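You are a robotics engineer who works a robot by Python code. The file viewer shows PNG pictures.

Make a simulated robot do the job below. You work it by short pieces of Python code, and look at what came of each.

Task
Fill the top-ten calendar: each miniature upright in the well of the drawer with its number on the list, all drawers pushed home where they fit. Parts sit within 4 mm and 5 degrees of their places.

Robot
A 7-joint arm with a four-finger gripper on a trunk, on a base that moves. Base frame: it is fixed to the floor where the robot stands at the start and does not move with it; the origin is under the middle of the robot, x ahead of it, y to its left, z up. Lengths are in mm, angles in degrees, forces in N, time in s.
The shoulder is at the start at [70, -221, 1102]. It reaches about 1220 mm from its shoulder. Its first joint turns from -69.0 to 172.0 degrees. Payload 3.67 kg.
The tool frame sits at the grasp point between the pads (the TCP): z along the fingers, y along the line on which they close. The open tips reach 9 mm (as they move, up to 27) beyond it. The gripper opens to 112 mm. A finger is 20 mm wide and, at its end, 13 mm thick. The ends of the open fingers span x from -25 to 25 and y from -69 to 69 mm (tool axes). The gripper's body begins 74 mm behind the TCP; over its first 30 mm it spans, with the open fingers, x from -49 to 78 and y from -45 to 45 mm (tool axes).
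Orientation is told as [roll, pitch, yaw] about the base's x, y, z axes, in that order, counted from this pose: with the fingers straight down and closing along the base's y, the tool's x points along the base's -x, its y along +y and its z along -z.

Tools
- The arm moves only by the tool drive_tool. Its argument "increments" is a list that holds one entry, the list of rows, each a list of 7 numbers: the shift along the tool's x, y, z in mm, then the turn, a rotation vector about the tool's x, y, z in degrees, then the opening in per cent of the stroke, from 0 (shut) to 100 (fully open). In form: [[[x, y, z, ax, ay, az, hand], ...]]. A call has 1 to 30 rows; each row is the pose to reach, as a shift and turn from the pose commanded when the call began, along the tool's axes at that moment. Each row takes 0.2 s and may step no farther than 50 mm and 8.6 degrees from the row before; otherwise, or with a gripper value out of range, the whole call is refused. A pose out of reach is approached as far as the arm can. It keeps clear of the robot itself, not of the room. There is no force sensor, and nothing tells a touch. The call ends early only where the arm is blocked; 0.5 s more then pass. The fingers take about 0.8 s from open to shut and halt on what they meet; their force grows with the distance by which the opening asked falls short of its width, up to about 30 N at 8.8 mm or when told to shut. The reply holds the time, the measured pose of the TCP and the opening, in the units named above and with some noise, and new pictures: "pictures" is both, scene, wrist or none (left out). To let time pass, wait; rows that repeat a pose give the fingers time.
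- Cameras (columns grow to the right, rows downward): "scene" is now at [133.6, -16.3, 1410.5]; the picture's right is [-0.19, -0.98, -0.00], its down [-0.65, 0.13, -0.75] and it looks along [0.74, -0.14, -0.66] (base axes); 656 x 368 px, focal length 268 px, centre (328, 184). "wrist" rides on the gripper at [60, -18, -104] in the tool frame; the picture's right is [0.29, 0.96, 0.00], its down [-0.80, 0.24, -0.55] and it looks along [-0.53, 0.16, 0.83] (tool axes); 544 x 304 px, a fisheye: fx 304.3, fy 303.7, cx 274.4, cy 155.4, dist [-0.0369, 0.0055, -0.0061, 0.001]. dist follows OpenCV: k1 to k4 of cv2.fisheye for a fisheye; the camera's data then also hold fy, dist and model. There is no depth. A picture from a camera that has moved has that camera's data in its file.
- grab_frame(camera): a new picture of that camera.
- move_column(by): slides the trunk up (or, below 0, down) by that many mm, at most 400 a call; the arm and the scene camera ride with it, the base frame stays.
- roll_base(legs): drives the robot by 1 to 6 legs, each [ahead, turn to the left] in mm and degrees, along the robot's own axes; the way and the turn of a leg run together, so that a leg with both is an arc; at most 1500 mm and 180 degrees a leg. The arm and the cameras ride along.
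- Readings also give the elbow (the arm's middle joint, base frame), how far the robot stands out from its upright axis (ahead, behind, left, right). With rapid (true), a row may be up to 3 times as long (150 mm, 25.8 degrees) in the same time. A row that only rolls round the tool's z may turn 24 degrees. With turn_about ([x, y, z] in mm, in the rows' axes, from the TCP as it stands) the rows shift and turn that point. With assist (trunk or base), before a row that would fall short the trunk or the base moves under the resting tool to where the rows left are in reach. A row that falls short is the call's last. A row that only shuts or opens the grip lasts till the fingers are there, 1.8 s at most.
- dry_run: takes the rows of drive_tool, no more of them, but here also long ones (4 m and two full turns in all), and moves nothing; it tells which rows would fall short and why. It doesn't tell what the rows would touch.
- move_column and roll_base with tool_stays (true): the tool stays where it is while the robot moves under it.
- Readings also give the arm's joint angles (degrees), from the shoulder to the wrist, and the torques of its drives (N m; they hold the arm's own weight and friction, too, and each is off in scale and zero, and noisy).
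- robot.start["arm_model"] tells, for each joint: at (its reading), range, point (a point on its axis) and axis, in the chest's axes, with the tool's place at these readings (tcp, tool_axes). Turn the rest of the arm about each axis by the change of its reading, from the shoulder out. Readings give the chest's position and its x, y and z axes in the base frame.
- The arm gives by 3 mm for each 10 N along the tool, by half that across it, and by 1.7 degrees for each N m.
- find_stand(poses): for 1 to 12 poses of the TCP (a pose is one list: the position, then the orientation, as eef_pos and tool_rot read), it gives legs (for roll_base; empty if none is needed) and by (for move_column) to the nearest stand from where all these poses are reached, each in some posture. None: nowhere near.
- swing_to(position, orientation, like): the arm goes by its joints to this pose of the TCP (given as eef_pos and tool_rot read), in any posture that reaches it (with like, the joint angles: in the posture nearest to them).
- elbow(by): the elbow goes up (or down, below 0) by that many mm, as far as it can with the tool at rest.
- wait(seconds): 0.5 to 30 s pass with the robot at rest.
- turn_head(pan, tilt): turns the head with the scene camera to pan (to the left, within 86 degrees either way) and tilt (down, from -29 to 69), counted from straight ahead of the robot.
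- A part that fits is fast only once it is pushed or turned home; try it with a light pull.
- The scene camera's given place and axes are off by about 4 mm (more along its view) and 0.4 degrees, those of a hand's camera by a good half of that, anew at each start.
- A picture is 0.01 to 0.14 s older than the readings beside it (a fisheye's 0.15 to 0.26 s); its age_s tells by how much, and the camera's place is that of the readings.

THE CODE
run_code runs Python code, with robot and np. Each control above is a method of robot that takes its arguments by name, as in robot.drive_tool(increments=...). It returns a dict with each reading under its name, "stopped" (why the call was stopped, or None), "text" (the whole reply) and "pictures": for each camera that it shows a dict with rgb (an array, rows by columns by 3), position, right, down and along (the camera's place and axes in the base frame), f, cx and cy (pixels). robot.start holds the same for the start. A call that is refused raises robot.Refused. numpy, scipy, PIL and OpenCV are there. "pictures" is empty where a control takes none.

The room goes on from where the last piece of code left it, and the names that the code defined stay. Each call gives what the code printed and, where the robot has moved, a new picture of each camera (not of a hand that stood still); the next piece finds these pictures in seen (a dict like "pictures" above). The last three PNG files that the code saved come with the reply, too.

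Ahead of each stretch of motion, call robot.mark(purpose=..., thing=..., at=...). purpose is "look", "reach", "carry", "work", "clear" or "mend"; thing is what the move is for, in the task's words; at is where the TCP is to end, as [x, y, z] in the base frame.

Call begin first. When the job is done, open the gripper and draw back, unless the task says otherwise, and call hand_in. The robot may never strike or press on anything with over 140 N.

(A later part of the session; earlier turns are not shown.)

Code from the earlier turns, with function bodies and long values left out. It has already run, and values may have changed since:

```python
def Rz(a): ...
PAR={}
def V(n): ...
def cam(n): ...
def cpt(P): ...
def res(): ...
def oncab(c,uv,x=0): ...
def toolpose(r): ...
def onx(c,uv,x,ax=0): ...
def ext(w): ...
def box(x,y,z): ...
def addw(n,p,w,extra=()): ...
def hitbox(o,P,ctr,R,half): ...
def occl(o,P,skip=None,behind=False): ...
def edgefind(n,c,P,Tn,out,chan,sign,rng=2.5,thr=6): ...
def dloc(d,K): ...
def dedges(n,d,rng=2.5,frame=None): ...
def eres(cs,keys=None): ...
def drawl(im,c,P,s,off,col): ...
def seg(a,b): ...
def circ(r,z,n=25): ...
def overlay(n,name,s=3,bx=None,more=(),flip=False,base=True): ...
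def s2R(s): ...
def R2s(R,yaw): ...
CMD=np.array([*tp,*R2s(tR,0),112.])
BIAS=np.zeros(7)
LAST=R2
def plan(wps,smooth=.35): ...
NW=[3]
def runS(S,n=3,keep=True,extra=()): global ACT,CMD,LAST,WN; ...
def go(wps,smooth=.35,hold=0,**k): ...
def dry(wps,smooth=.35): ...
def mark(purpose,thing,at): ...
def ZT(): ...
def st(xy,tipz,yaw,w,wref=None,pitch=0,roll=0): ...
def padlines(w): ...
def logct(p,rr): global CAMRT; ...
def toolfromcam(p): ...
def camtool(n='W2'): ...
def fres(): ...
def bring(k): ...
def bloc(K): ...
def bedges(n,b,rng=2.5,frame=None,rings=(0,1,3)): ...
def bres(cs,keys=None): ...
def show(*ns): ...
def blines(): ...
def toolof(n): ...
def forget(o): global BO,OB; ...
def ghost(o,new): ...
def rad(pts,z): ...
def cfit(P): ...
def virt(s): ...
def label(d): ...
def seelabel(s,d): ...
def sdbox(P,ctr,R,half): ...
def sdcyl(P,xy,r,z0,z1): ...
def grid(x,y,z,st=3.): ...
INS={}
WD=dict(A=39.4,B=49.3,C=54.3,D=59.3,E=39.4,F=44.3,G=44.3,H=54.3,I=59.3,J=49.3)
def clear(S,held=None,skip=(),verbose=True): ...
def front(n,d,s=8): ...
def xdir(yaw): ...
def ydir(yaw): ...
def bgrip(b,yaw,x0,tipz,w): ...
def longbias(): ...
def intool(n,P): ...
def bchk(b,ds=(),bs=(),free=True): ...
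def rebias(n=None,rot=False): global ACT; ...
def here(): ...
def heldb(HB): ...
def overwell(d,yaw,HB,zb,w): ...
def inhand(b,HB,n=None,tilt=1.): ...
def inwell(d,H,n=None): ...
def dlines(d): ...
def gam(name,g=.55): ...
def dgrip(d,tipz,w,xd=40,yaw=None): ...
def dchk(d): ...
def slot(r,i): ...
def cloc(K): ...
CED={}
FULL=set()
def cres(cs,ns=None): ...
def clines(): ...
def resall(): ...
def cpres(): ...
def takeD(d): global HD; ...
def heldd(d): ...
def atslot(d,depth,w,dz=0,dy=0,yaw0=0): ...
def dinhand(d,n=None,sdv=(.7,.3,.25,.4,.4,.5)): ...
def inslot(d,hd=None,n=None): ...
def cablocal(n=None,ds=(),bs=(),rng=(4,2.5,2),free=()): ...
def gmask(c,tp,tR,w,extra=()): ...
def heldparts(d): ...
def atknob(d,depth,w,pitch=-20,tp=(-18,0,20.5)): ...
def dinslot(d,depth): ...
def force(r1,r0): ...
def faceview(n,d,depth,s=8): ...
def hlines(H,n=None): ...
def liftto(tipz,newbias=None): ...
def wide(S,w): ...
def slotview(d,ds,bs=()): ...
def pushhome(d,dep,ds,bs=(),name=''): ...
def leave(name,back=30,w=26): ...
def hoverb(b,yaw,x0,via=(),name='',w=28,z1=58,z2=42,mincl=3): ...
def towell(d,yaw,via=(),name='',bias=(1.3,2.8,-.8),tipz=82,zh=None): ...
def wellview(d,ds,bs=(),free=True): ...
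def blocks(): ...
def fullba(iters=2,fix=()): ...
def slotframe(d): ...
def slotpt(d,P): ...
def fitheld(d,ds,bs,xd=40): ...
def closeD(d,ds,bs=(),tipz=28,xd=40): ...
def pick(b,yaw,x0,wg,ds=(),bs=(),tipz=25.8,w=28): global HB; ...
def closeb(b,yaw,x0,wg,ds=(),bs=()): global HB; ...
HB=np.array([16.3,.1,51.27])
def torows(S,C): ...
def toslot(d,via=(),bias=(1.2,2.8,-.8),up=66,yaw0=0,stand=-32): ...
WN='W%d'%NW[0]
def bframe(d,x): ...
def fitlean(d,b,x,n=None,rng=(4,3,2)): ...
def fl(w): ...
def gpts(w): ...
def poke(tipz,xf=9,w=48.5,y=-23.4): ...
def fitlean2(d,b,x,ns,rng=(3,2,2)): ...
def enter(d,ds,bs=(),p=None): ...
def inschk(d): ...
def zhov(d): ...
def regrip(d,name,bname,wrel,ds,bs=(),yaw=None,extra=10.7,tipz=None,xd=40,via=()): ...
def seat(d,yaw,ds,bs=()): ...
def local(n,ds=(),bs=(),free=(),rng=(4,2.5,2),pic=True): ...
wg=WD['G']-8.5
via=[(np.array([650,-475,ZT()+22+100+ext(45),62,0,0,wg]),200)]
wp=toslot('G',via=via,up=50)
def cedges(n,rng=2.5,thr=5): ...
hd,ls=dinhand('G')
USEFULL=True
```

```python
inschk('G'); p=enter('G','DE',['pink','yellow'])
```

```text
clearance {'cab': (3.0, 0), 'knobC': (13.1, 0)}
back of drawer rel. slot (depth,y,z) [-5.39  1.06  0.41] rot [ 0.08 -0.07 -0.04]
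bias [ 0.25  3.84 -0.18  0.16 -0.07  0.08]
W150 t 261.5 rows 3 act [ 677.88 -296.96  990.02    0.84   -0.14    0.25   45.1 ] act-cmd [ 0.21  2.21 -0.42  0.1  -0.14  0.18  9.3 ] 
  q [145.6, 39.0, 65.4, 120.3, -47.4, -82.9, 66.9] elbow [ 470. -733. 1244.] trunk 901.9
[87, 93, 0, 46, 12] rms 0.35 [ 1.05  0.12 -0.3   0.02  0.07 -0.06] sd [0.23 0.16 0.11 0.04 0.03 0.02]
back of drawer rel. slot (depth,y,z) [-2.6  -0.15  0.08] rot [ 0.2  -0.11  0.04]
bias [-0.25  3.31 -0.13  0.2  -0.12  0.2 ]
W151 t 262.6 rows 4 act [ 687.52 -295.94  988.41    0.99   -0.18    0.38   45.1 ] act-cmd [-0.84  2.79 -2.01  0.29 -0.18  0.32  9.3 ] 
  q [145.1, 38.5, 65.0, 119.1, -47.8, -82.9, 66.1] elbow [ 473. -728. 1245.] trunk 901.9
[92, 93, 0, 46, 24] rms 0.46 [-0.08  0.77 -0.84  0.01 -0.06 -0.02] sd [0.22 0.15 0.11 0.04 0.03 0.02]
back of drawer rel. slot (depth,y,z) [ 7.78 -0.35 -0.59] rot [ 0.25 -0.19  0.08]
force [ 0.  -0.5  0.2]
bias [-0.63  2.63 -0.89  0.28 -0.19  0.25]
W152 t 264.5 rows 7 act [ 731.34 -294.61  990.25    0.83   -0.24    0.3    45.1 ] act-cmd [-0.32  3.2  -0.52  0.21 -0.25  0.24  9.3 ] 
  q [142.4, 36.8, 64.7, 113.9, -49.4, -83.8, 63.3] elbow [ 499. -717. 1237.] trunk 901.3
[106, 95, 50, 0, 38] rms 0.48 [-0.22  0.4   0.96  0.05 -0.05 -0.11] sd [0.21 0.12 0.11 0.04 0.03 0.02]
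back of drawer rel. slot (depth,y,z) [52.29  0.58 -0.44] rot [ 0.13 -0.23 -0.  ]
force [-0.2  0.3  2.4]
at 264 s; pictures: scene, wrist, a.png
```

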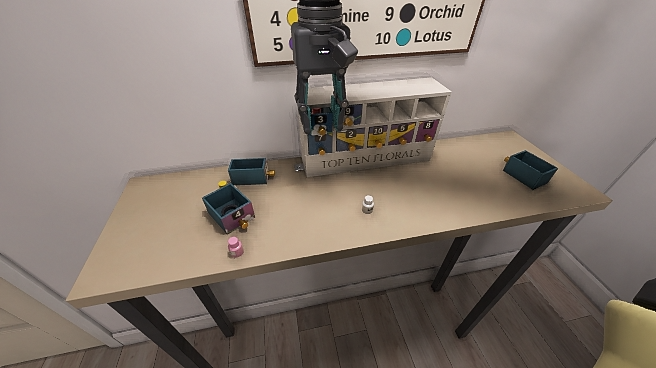

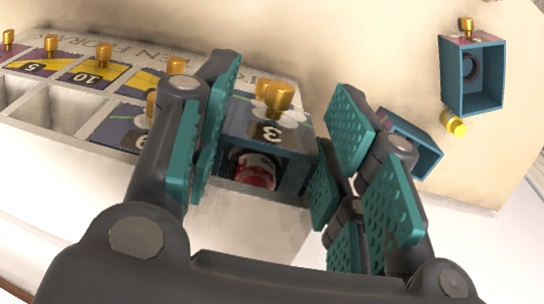

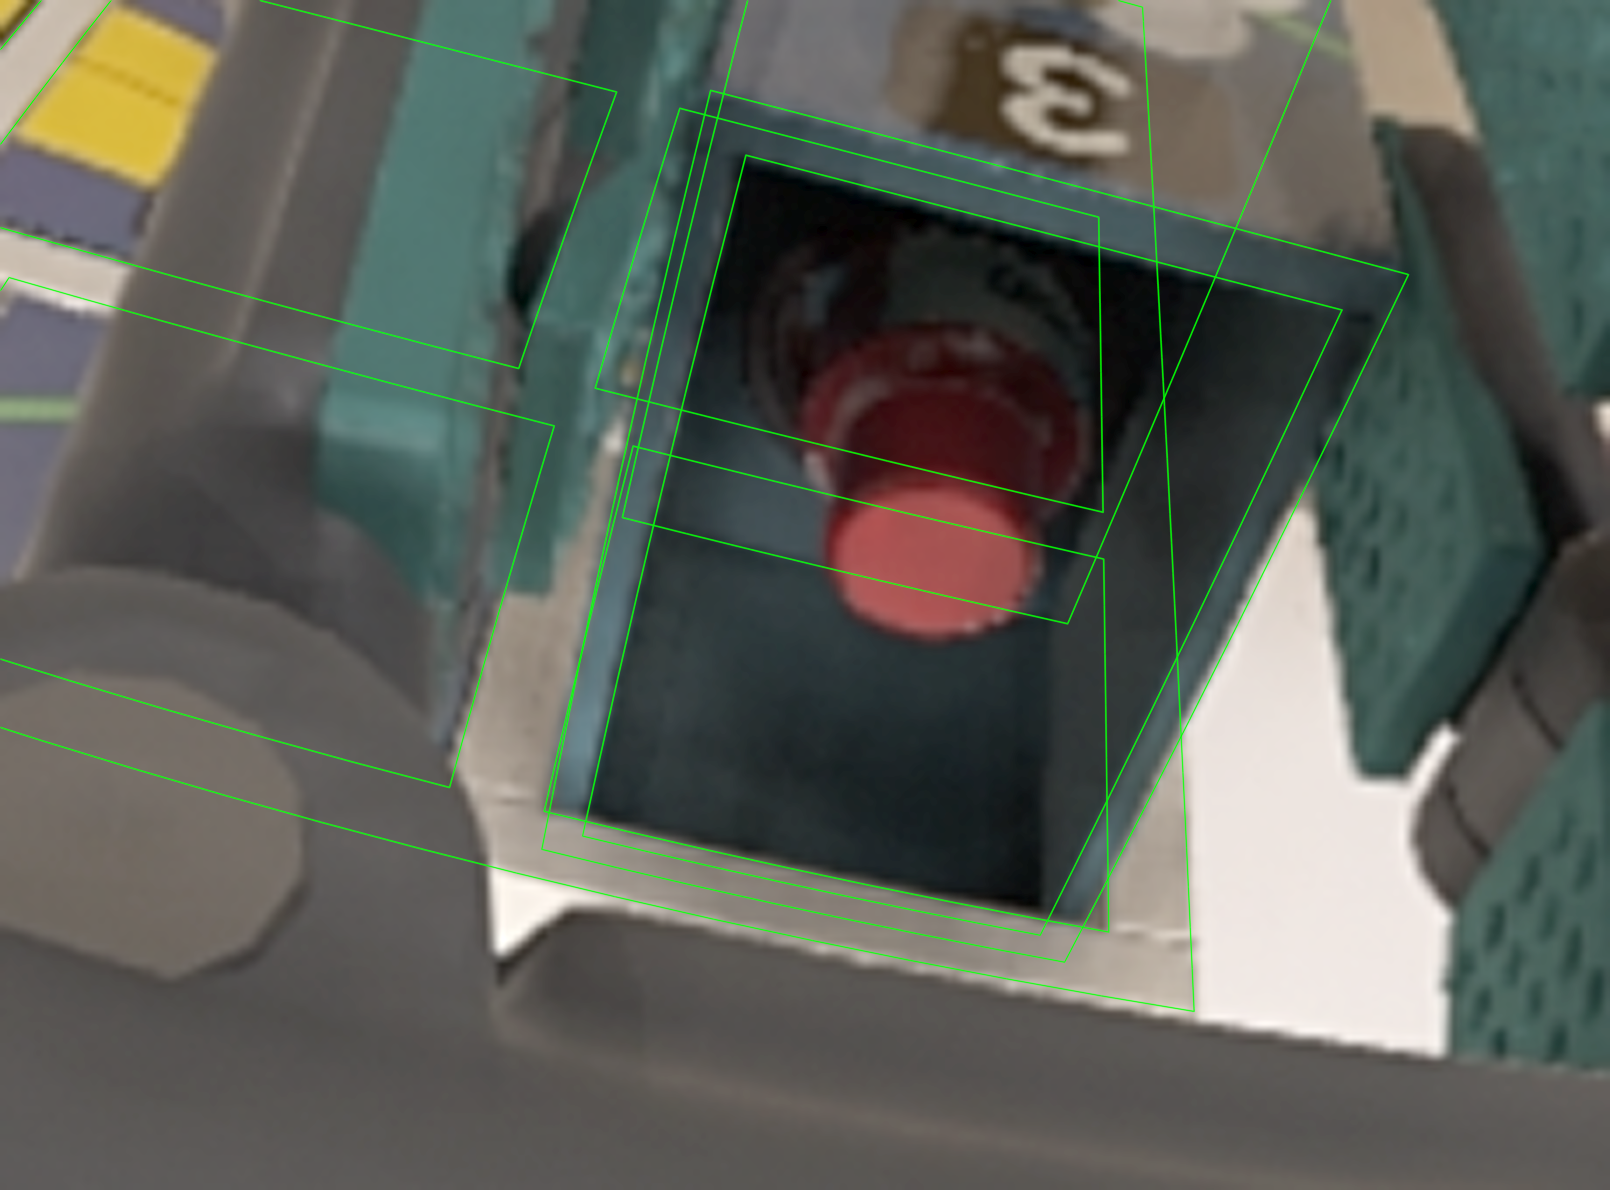

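```python
pushhome('G',p[0]+.2,'DE',name='3')
```

```text
bias [ 0.53  3.11 -1.15  0.27 -0.23  0.13]
W153 t 265.1 rows 1 act [ 730.83 -296.93  990.58    0.91   -0.18    0.28   51.9 ] act-cmd [-0.83  0.87 -0.19  0.12 -0.19  0.22 -0.4 ] 
  q [142.4, 36.9, 64.6, 114.0, -49.4, -83.8, 63.2] elbow [ 495. -717. 1236.] trunk 901.3
clearance {'cab': (6.0, 0), 'knobC': (12.0, 1)}
clearance {'cab': (2.9, 0)}
W154 t 266.6 rows 5 act [ 700.22 -295.12  967.18    0.4   -19.85    0.08   25.1 ] act-cmd [-0.82  2.82 -1.55  0.18  0.15  0.08  0.1 ] 
  q [148.6, 39.9, 63.0, 128.3, -66.5, -72.1, 76.3] elbow [ 449. -739. 1252.] trunk 901.5
[118, 88, 78] rms 0.49 [-0.55  0.21  1.03 -0.06 -0.04  0.06] sd [0.19 0.12 0.09 0.04 0.03 0.02]
knob in tool [-18.45   0.6   19.88]
knob colour [118.99  88.89  38.88]
bias [ 0.35  2.47 -1.85  0.1   0.09  0.12]
W155 t 268.7 rows 7 act [ 726.61 -294.71  967.66    0.4   -19.52    0.14   12.7 ] act-cmd [-3.44  3.03 -1.07  0.18  0.48  0.14 10.7 ] 
  q [147.4, 38.8, 61.9, 125.4, -66.7, -71.6, 74.0] elbow [ 462. -731. 1255.] trunk 902.2
[104, 69, 102] rms 0.39 [ 0.54 -0.87 -0.55  0.05  0.06 -0.  ] sd [0.18 0.11 0.09 0.04 0.03 0.02]
press [11.7 -1.6  1.6]
W156 t 269.2 rows 2 act [ 725.62 -294.98  965.95    0.24  -19.8     0.28   12.7 ] act-cmd [ 0.67  2.79 -2.78  0.02  0.2   0.28 10.7 ] 
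  q [147.3, 39.0, 62.3, 125.8, -67.3, -71.8, 74.6] elbow [ 461. -733. 1248.] trunk 903.0
[103, 69, 102] rms 0.39 [ 0.44  0.87 -0.38 -0.01  0.02 -0.09] sd [0.18 0.11 0.09 0.04 0.03 0.02]
pull [-0.5 -0.3  1.8]
at 269 s; pictures: scene, wrist, b.png, a.png
```

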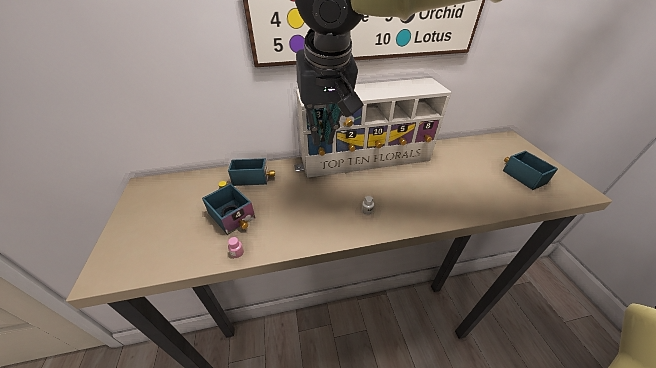

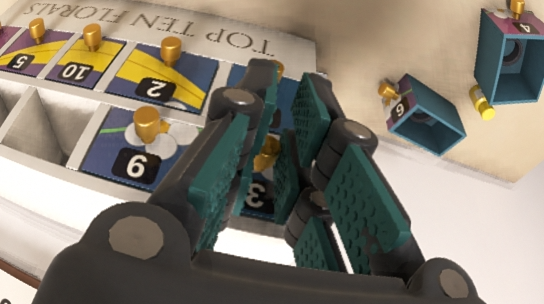

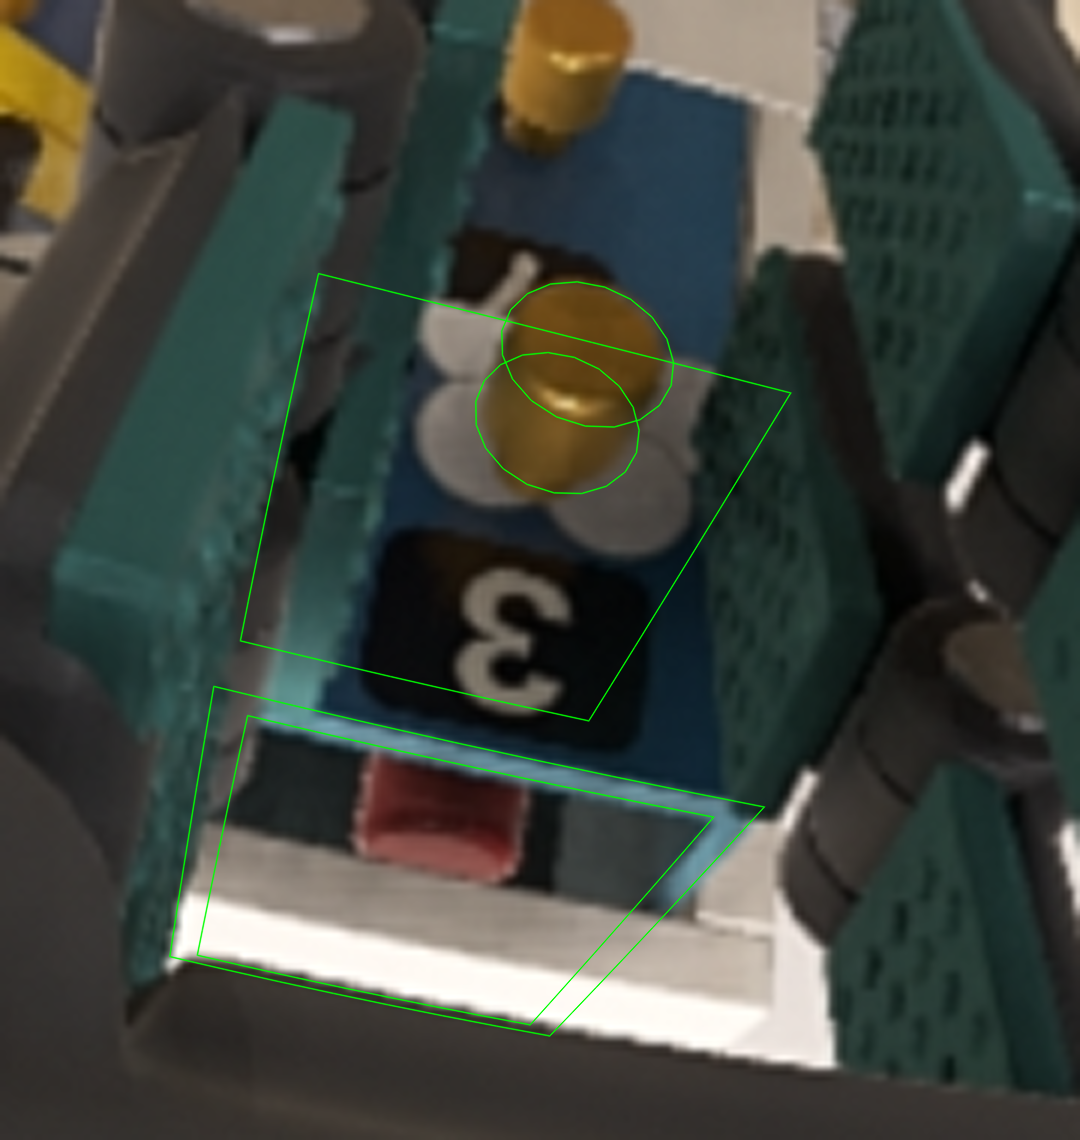

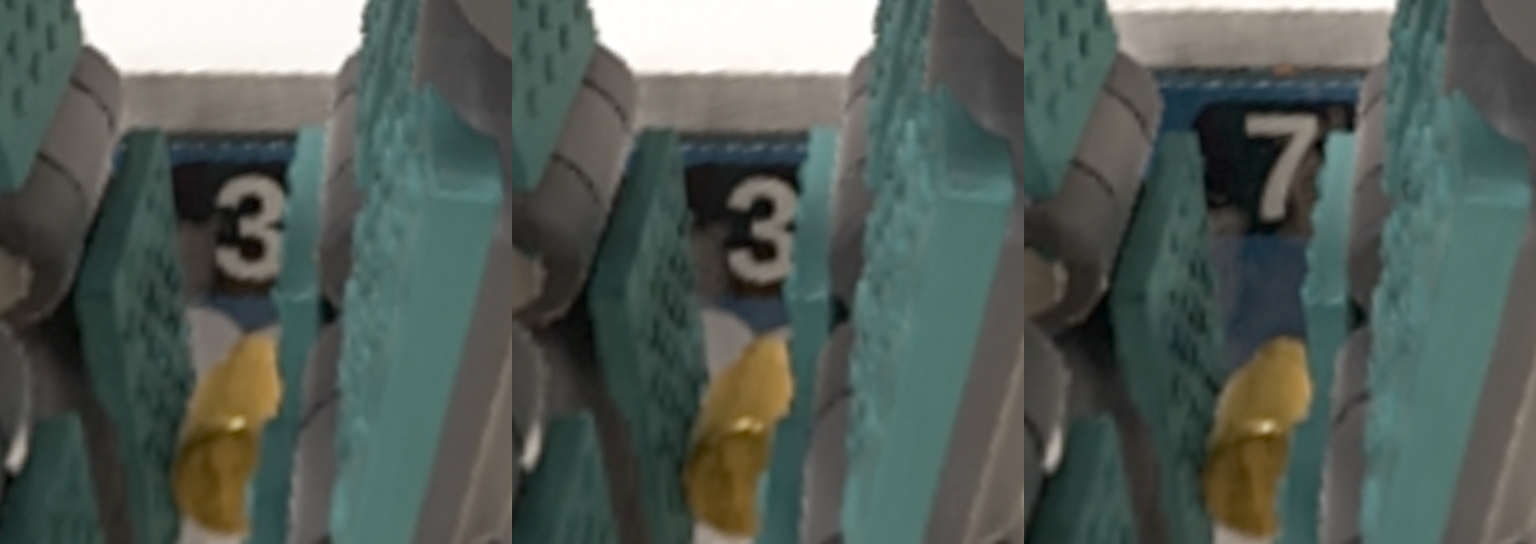

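```python
for yaw,x0 in ((-7.9,18),(-7.9,-18)):
    print(yaw,x0,clear(overwell('E',yaw,np.array([x0,0,51.3]),3.3,24)-BIAS,verbose=False))
c0=V('dE').copy()
for dd in (0,8,14):
    PAR['dE'][0][:2]=c0[:2]+dd*(Rz(c0[2])@[-1,0,0])[:2]
    print('regrip',dd,clear(np.array([dgrip('E',z,WD['E']+10.7,40,82) for z in (52,45,35,22)])-BIAS,verbose=False))
PAR['dE'][0][:]=c0
```

```text
-7.9 18 {'E': (3.3, 0), 'wall': (0.1, 0), 'pic': (3.6, 0)}
-7.9 -18 {'E': (3.3, 0), 'D': (17.2, 0), 'yellow': (11.4, 0)}
regrip 0 {'E': (5.1, 1), 'cab': (-0.4, 0), 'wall': (22.6, 0), 'pic': (18.3, 0), 'table': (22.7, 3)}
regrip 8 {'E': (5.1, 1), 'cab': (7.6, 3), 'wall': (21.5, 0), 'pic': (18.3, 0), 'table': (22.7, 3)}
regrip 14 {'E': (5.1, 1), 'cab': (13.5, 3), 'wall': (20.7, 3), 'pic': (18.7, 0), 'table': (22.7, 3)}
at 269 s; pictures: none, as the robot has not moved
```

```python
b=leave('3')
hoverb('white',-4,-18.2,via=[(b,100)],name='Lily miniature (white), no. 6')
cablocal(ds='D',bs=['white','pink']); bchk('white',ds='D',bs=['pink']); overlay(WN,'b.png',3)
```

```text
bias [ 0.75  3.39 -1.88  0.11  0.18  0.21]
W157 t 269.8 rows 1 act [ 724.75 -295.31  967.61    0.35  -19.79    0.23   25.7 ] act-cmd [-0.2   2.46 -1.12  0.13  0.21  0.23 -0.3 ] 
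  q [147.3, 39.1, 62.3, 125.7, -67.2, -71.9, 74.5] elbow [ 459. -734. 1250.] trunk 903.0
clearance {'cab': (6.3, 0), 'knobC': (23.6, 0), 'knobG': (5.4, 0), 'white': (11.4, 7)}
clearance {'white': (5.5, 0)}
8 rows
every row is in reach
W158 t 271.8 rows 8 act [ 615.26 -365.77  889.65   -3.91    0.16    0.07   27.2 ] act-cmd [-0.13  2.95 -0.16  0.19  0.16  0.07 -0.8 ] 
  q [146.6, 49.4, 58.1, 135.6, -55.0, -77.6, 74.6] elbow [ 433. -801. 1194.] trunk 903.0
[6, 73, 36, 0] rms 0.67 [-0.16 -0.31  0.59  0.02 -0.06 -0.12] sd [0.15 0.16 0.19 0.04 0.04 0.03]
[[73, 36, 0]] rms 0.6 {'pW158': array([-0.16, -0.27,  0.82,  0.02, -0.03, -0.11]), 'bwhite': array([ 634.85, -366.51])}
white moved [0.1 0.1] cap top in tool [-19.44   0.76  35.93] tips z 42.85836060082829
at 272 s; pictures: scene, wrist, b.png
```

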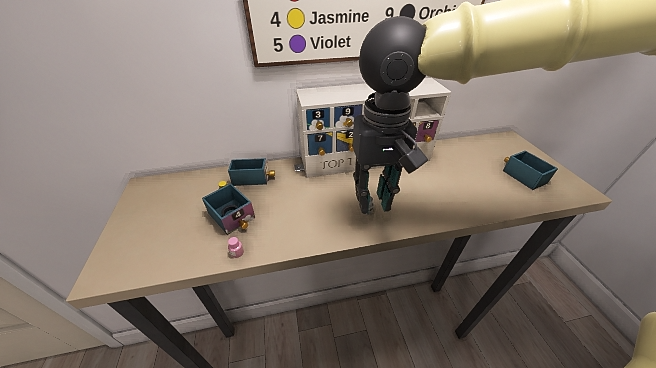

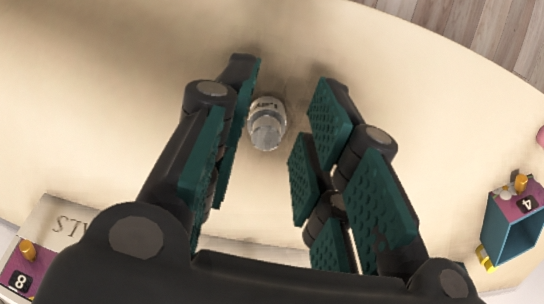

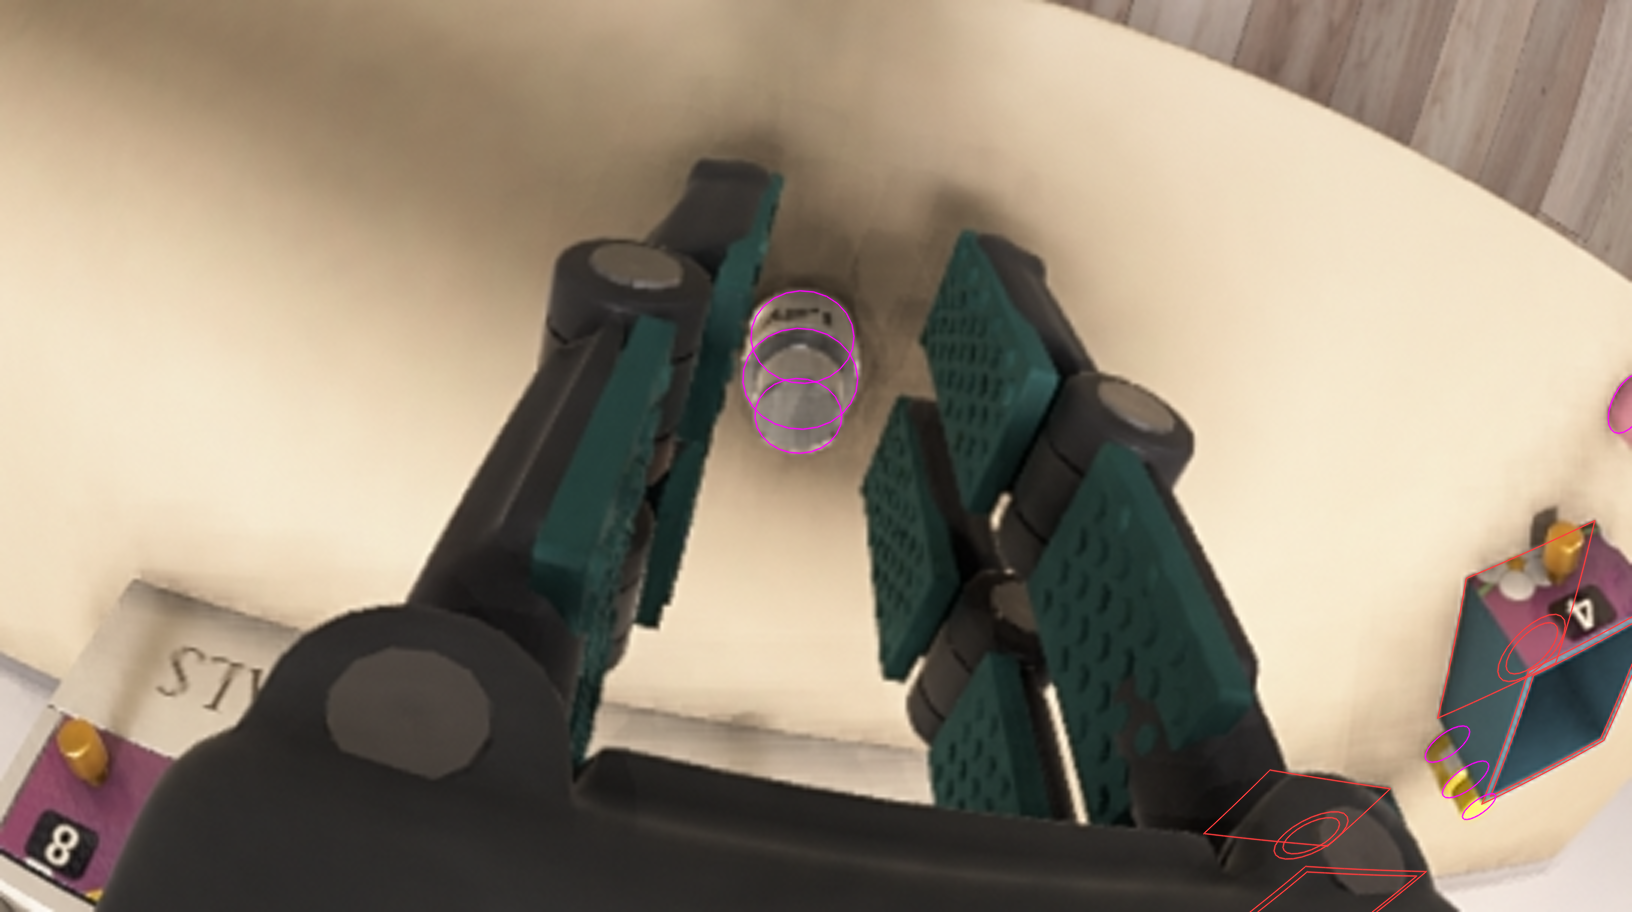

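```python
pick('white',-4,-18.2,7,ds='D')
overlay(WN,'a.png',9,(210,80,330,200),more=hlines(HB),base=False); gam('a.png',.7)
```

```text
bias [ 0.11  2.77 -1.02  0.26  0.16 -0.02]
W159 t 273.0 rows 4 act [ 616.45 -364.07  871.03   -3.88    0.25   -0.03   27.2 ] act-cmd [-0.13  3.93 -1.73  0.22  0.25 -0.03 -0.8 ] 
  q [145.0, 49.2, 57.6, 136.4, -57.1, -76.2, 75.6] elbow [ 439. -802. 1189.] trunk 903.3
[[63, 37]] rms 0.62 {'pW159': array([-0.57,  0.63, -0.03, -0.03, -0.01, -0.02]), 'bwhite': array([ 634.84, -366.5 ])}
white moved [-0.  0.] cap top in tool [-17.86  -0.78  18.56] tips z 25.49892748954028
bias [ 0.56  3.48 -1.33  0.24  0.22 -0.03]
W160 t 273.7 rows 2 act [ 617.13 -365.45  872.1    -3.85    0.05    0.17   16.2 ] act-cmd [ 0.55  2.55 -0.66  0.25  0.05  0.17  9.2 ] 
  q [145.0, 49.3, 57.6, 136.4, -57.1, -76.2, 75.5] elbow [ 439. -802. 1189.] trunk 903.4
[[63]] rms 0.5 {'pW160': array([-0.07, -0.52,  0.44,  0.05, -0.03, -0.02])}
in hand 14 grip xy, tilt [-17.03  -0.12  -0.09  -0.09] bottom [-17.08  -0.08  51.85] rms 0.56
HB [-17.08   0.07  51.85]
at 274 s; pictures: scene, wrist, b.png, a.png
```

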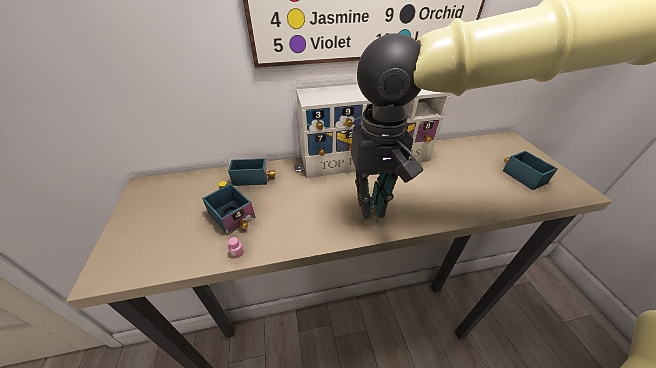

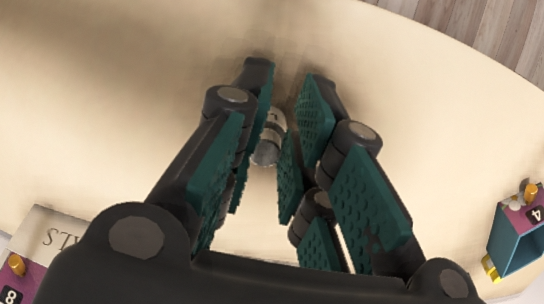

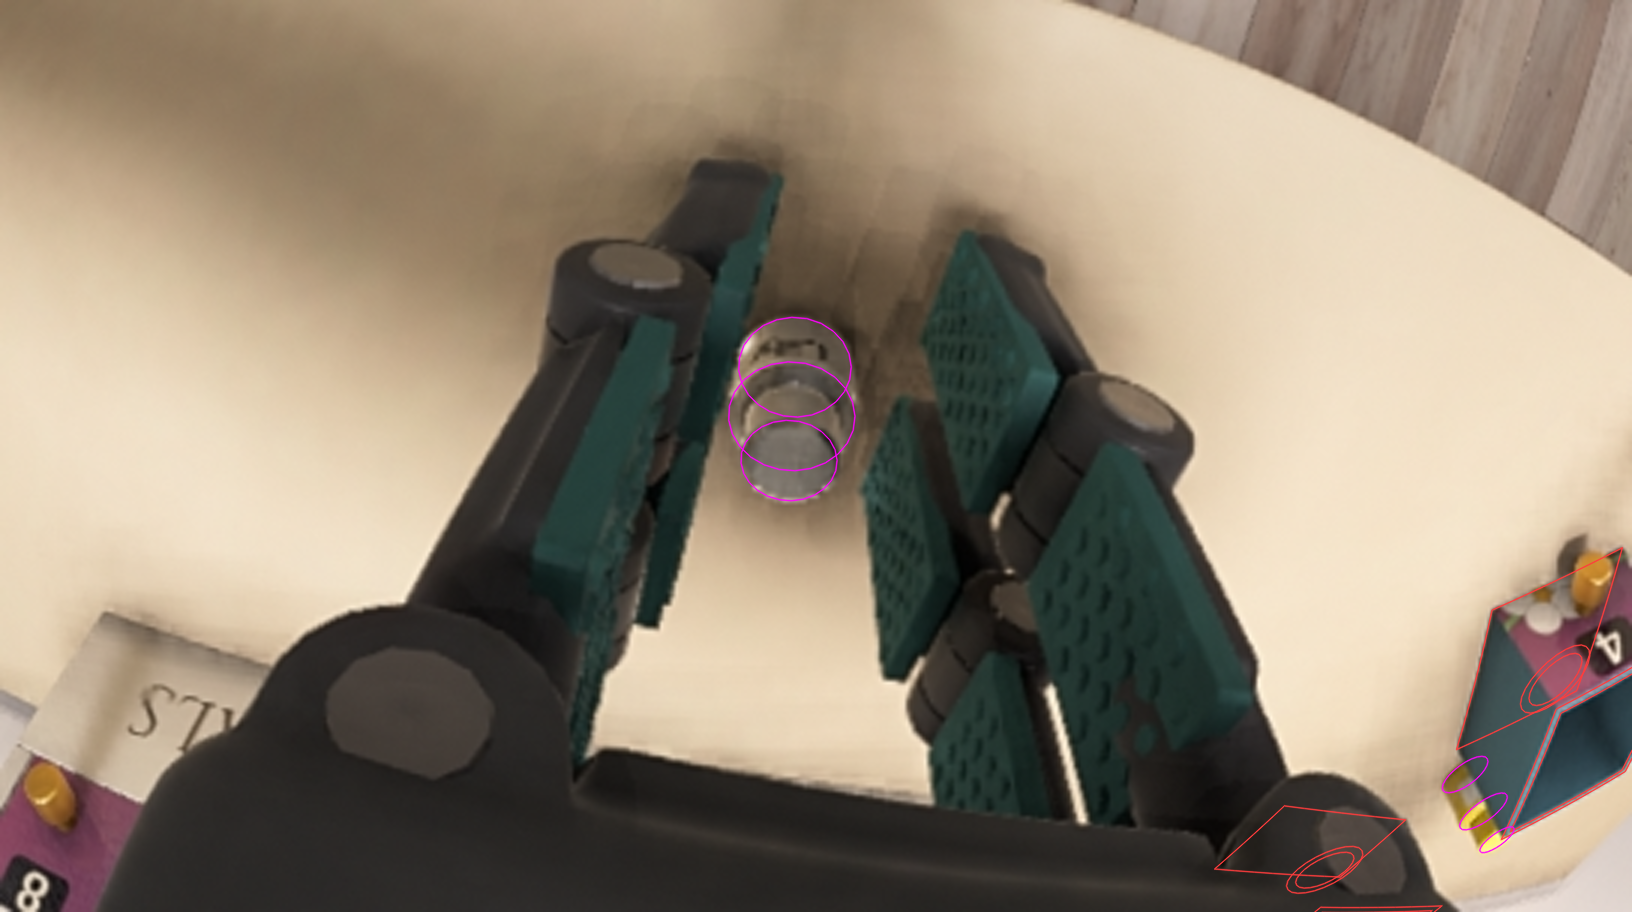

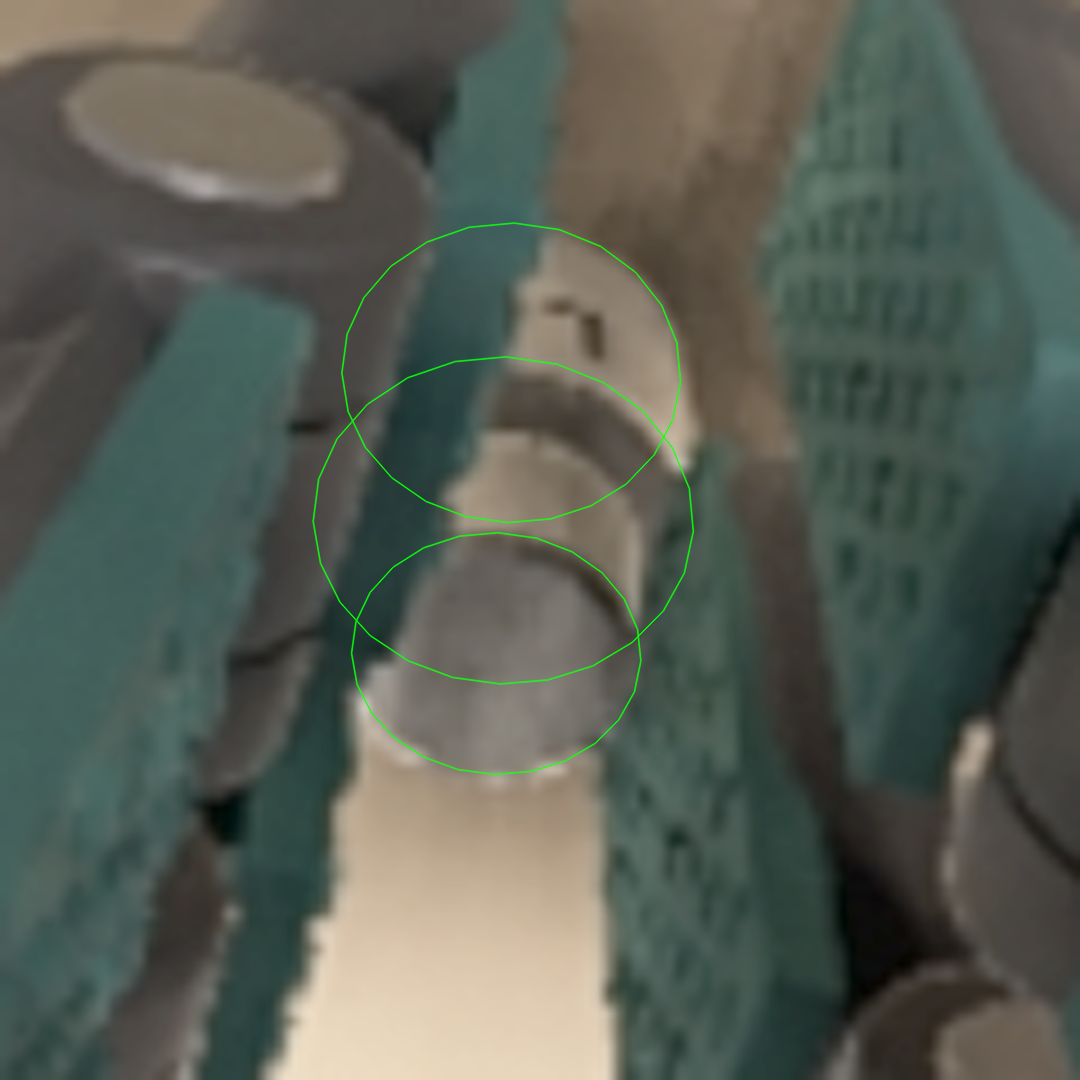

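```python
HB[:2]=[-17.35,.15]
towell('E',-7.9,via=[(st([692,-200],80,-7,7,15),220)],name='Lily miniature (white) to the well of drawer 6',bias=(.6,2.8,-.9),tipz=62,zh=zhov('E'))
wellview('E','D',['yellow','pink']); overlay(WN,'b.png',3)
```

```text
bias [ 0.31  2.36 -1.37  0.25  0.09  0.11]
clearance {'table': (8.8, 0), 'cab': (22.5, 6), 'E': (4.1, 12), 'D': (18.1, 12), 'yellow': (21.1, 12)}
clearance {'E': (2.6, 0), 'D': (17.7, 0), 'yellow': (13.4, 0)}
13 rows
every row is in reach
W161 t 276.6 rows 13 act [ 761.86 -139.15  892.59   -7.74   -0.14    0.12   16.2 ] act-cmd [ 0.01  1.64  0.44  0.26 -0.14  0.12  9.2 ] 
  q [135.4, 18.5, 62.9, 108.6, -50.6, -70.7, 79.1] elbow [ 585. -567. 1250.] trunk 903.0
[[10, 35, 33, 0]] rms 0.61 {'pW161': array([ 0.99,  0.47, -0.21, -0.02,  0.04,  0.01]), 'dE': array([ 779.63, -140.41,  -97.96])}
bottle bottom rel. well [-0.07 -0.31 21.73] yaw [90.23 -0.15  0.16]
at 277 s; pictures: scene, wrist, a.png, b.png
```

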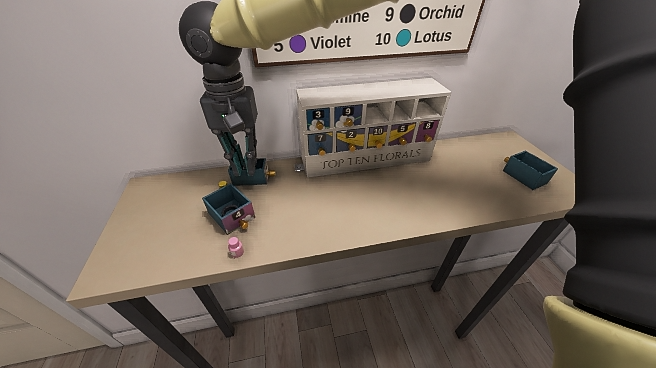

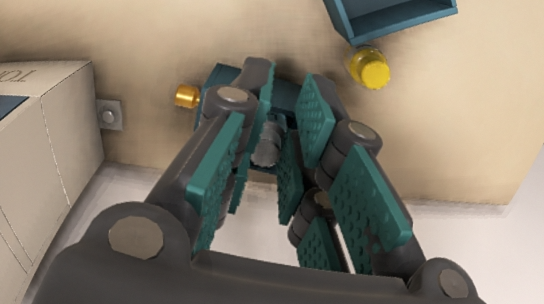

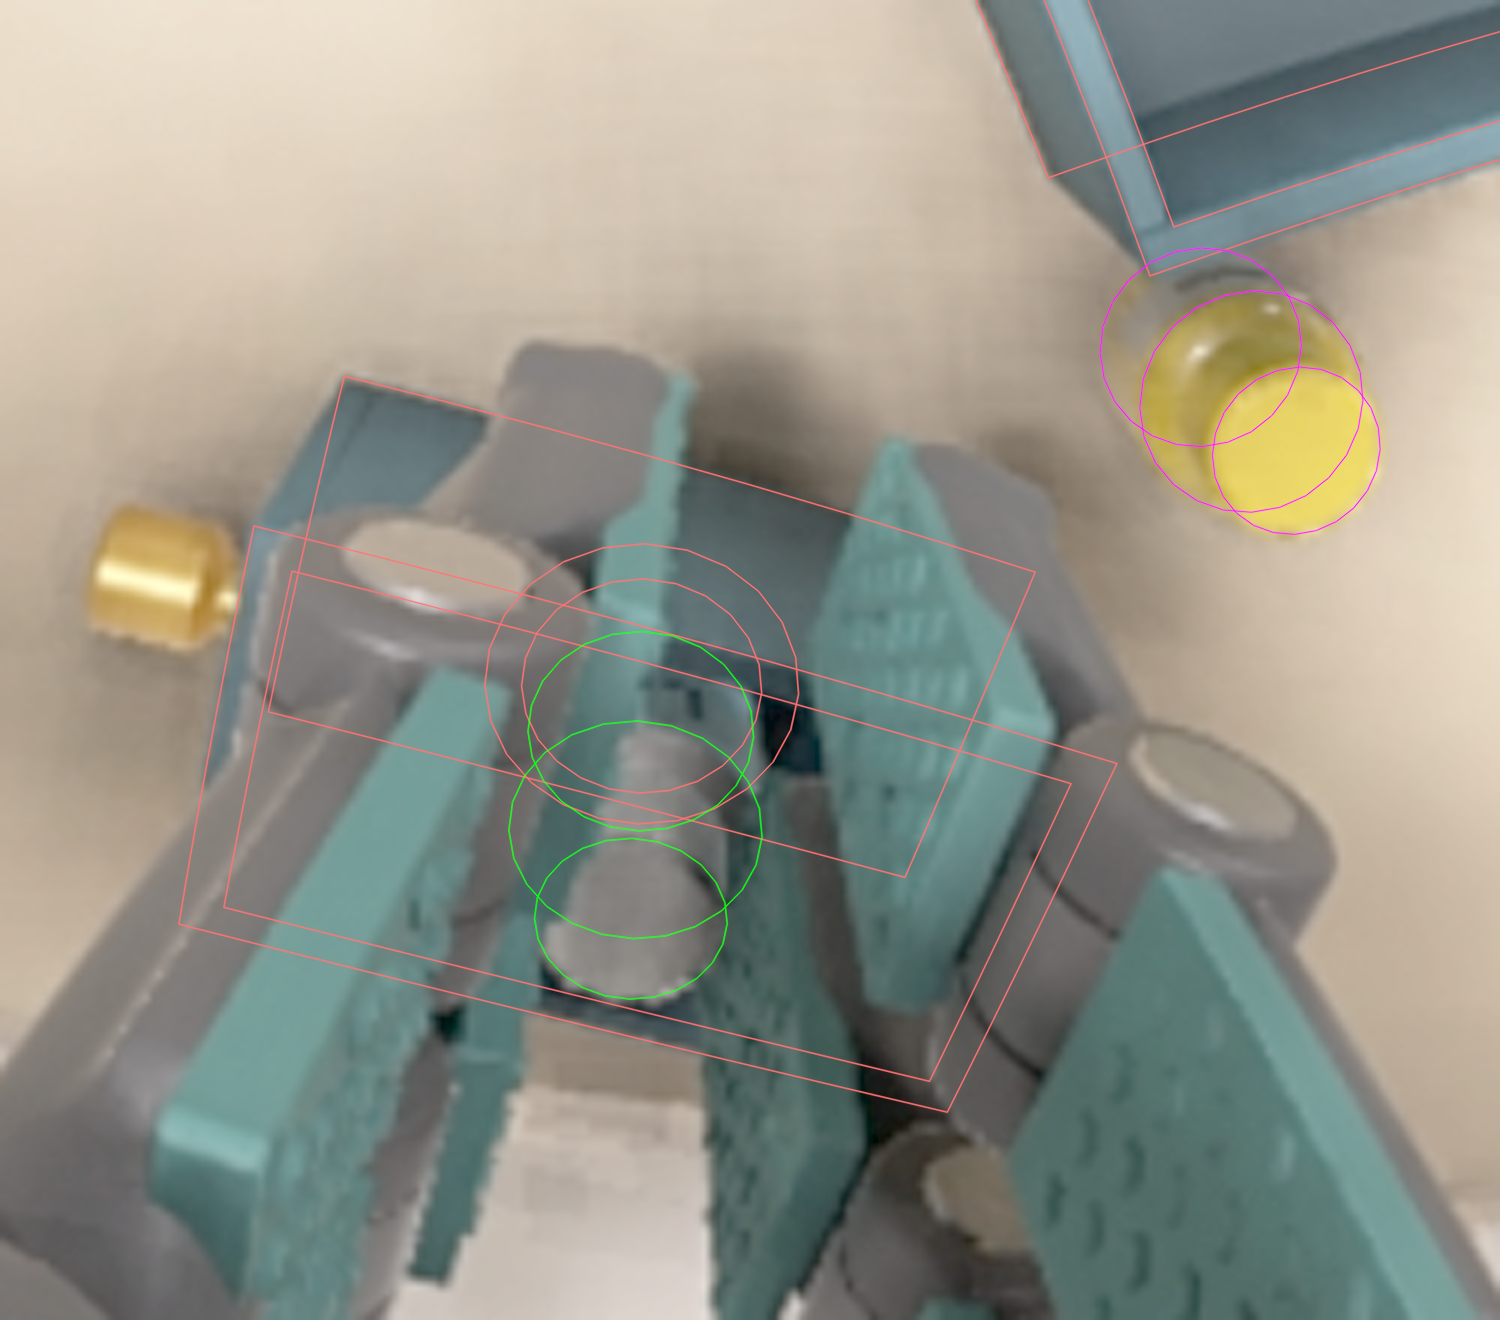

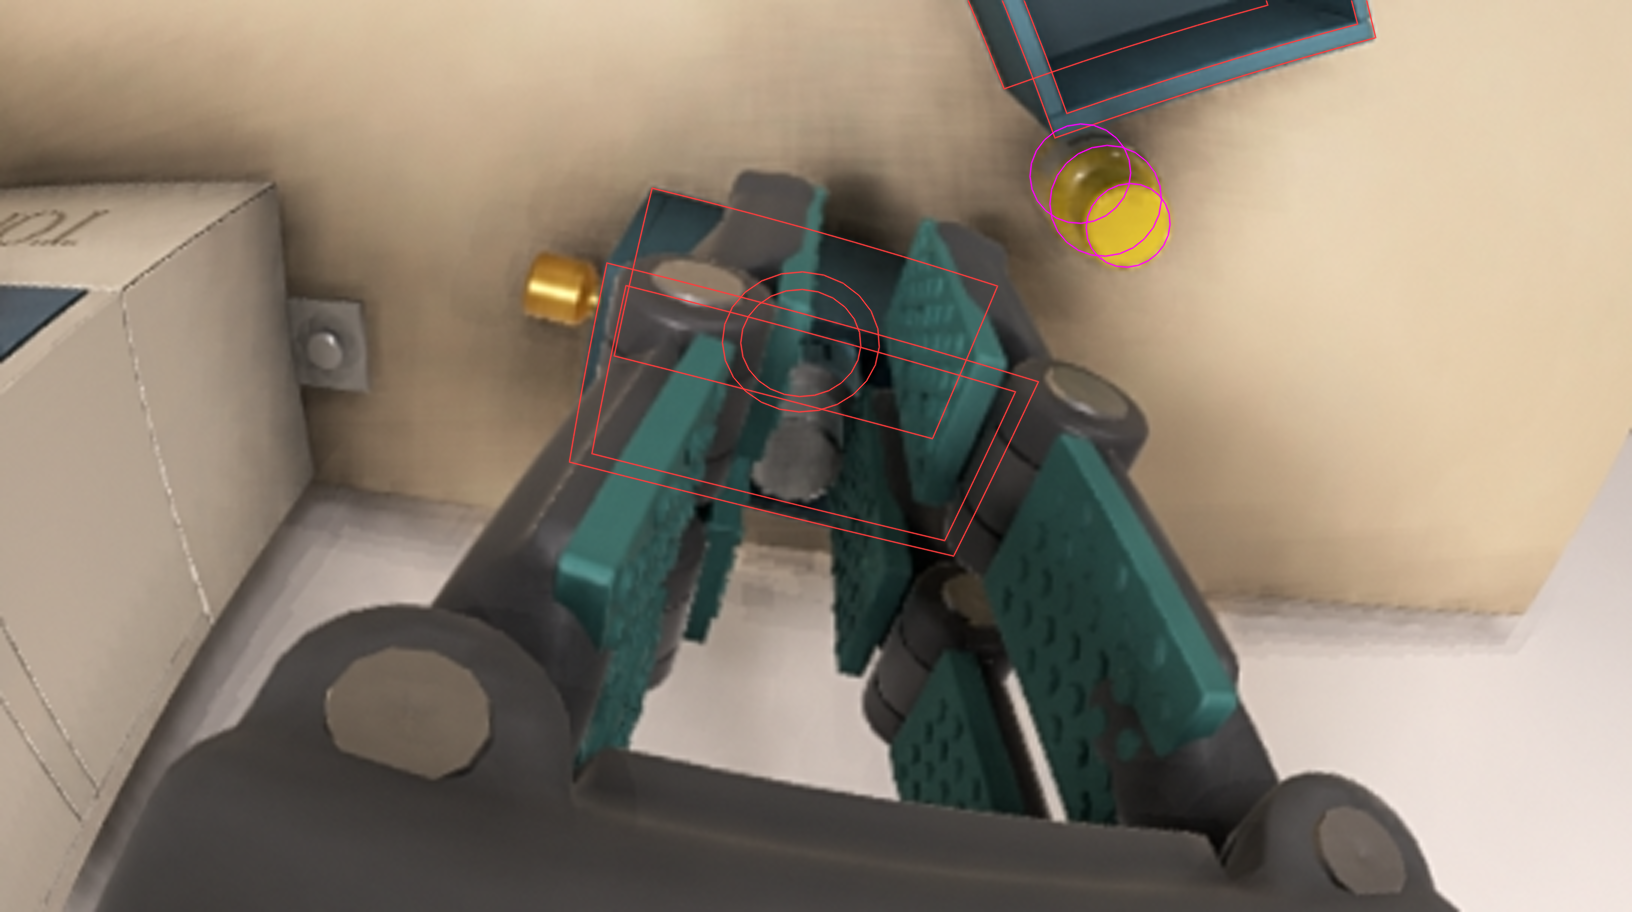

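```python
def seat(d,yaw,ds,bs=()):
    p=inwell(d,HB); w=CMD[6]
    for it in range(4):
        if np.hypot(*p[:2])<1.2 and p[2]<23.5: break
        if it==3: raise RuntimeError('not aligned')
        rebias(); t=overwell(d,yaw,HB,15.5,w); h=here()
        if p[2]<17.5: t[2]=h[2]; t[:2]=h[:2]+.85*(t[:2]-h[:2])
        go([(t,15 if p[2]<17.5 else 40)],smooth=.2,extra=[heldb(HB)]); p=wellview(d,ds,bs)
    rebias(); BIAS[2]=np.clip(BIAS[2],-1.6,0); r0=LAST; t=overwell(d,yaw,HB,3.,w); h=here(); t[:2]=h[:2]+.7*(t[:2]-h[:2]); m=t.copy(); m[2]=h[2]-2
    go([(m,28),(t,28)],smooth=.2,extra=[heldb(HB)]); ghost(d,d+'3'+str(NW[0])); p=wellview(d,ds,bs); F=force(LAST,r0); print('force',F)
    if p[2]>6.3: raise RuntimeError('not down')
seat('E',-7.9,'D',['yellow'])
```

```text
bottle bottom rel. well [-0.07 -0.31 21.73] yaw [90.23 -0.15  0.16]
bias [ 0.15  2.74  0.91  0.27 -0.15  0.16]
W162 t 277.8 rows 5 act [ 761.46 -136.63  875.47   -7.9    -0.22    0.12   16.2 ] act-cmd [-0.71  4.11  1.1   0.1  -0.22  0.12  9.2 ] 
  q [134.5, 18.3, 62.4, 109.4, -51.7, -69.5, 79.9] elbow [ 590. -565. 1241.] trunk 902.7
[[6, 36, 36]] rms 0.97 {'pW162': array([-0.89, -0.04, -0.01, -0.  , -0.01, -0.03]), 'dE': array([ 779.52, -140.19,  -98.15])}
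bottle bottom rel. well [-0.2  -0.59  4.17] yaw [90.28 -0.23  0.09]
force [ 1.4  0.5 -5.6]
at 278 s; pictures: scene, wrist, a.png
```

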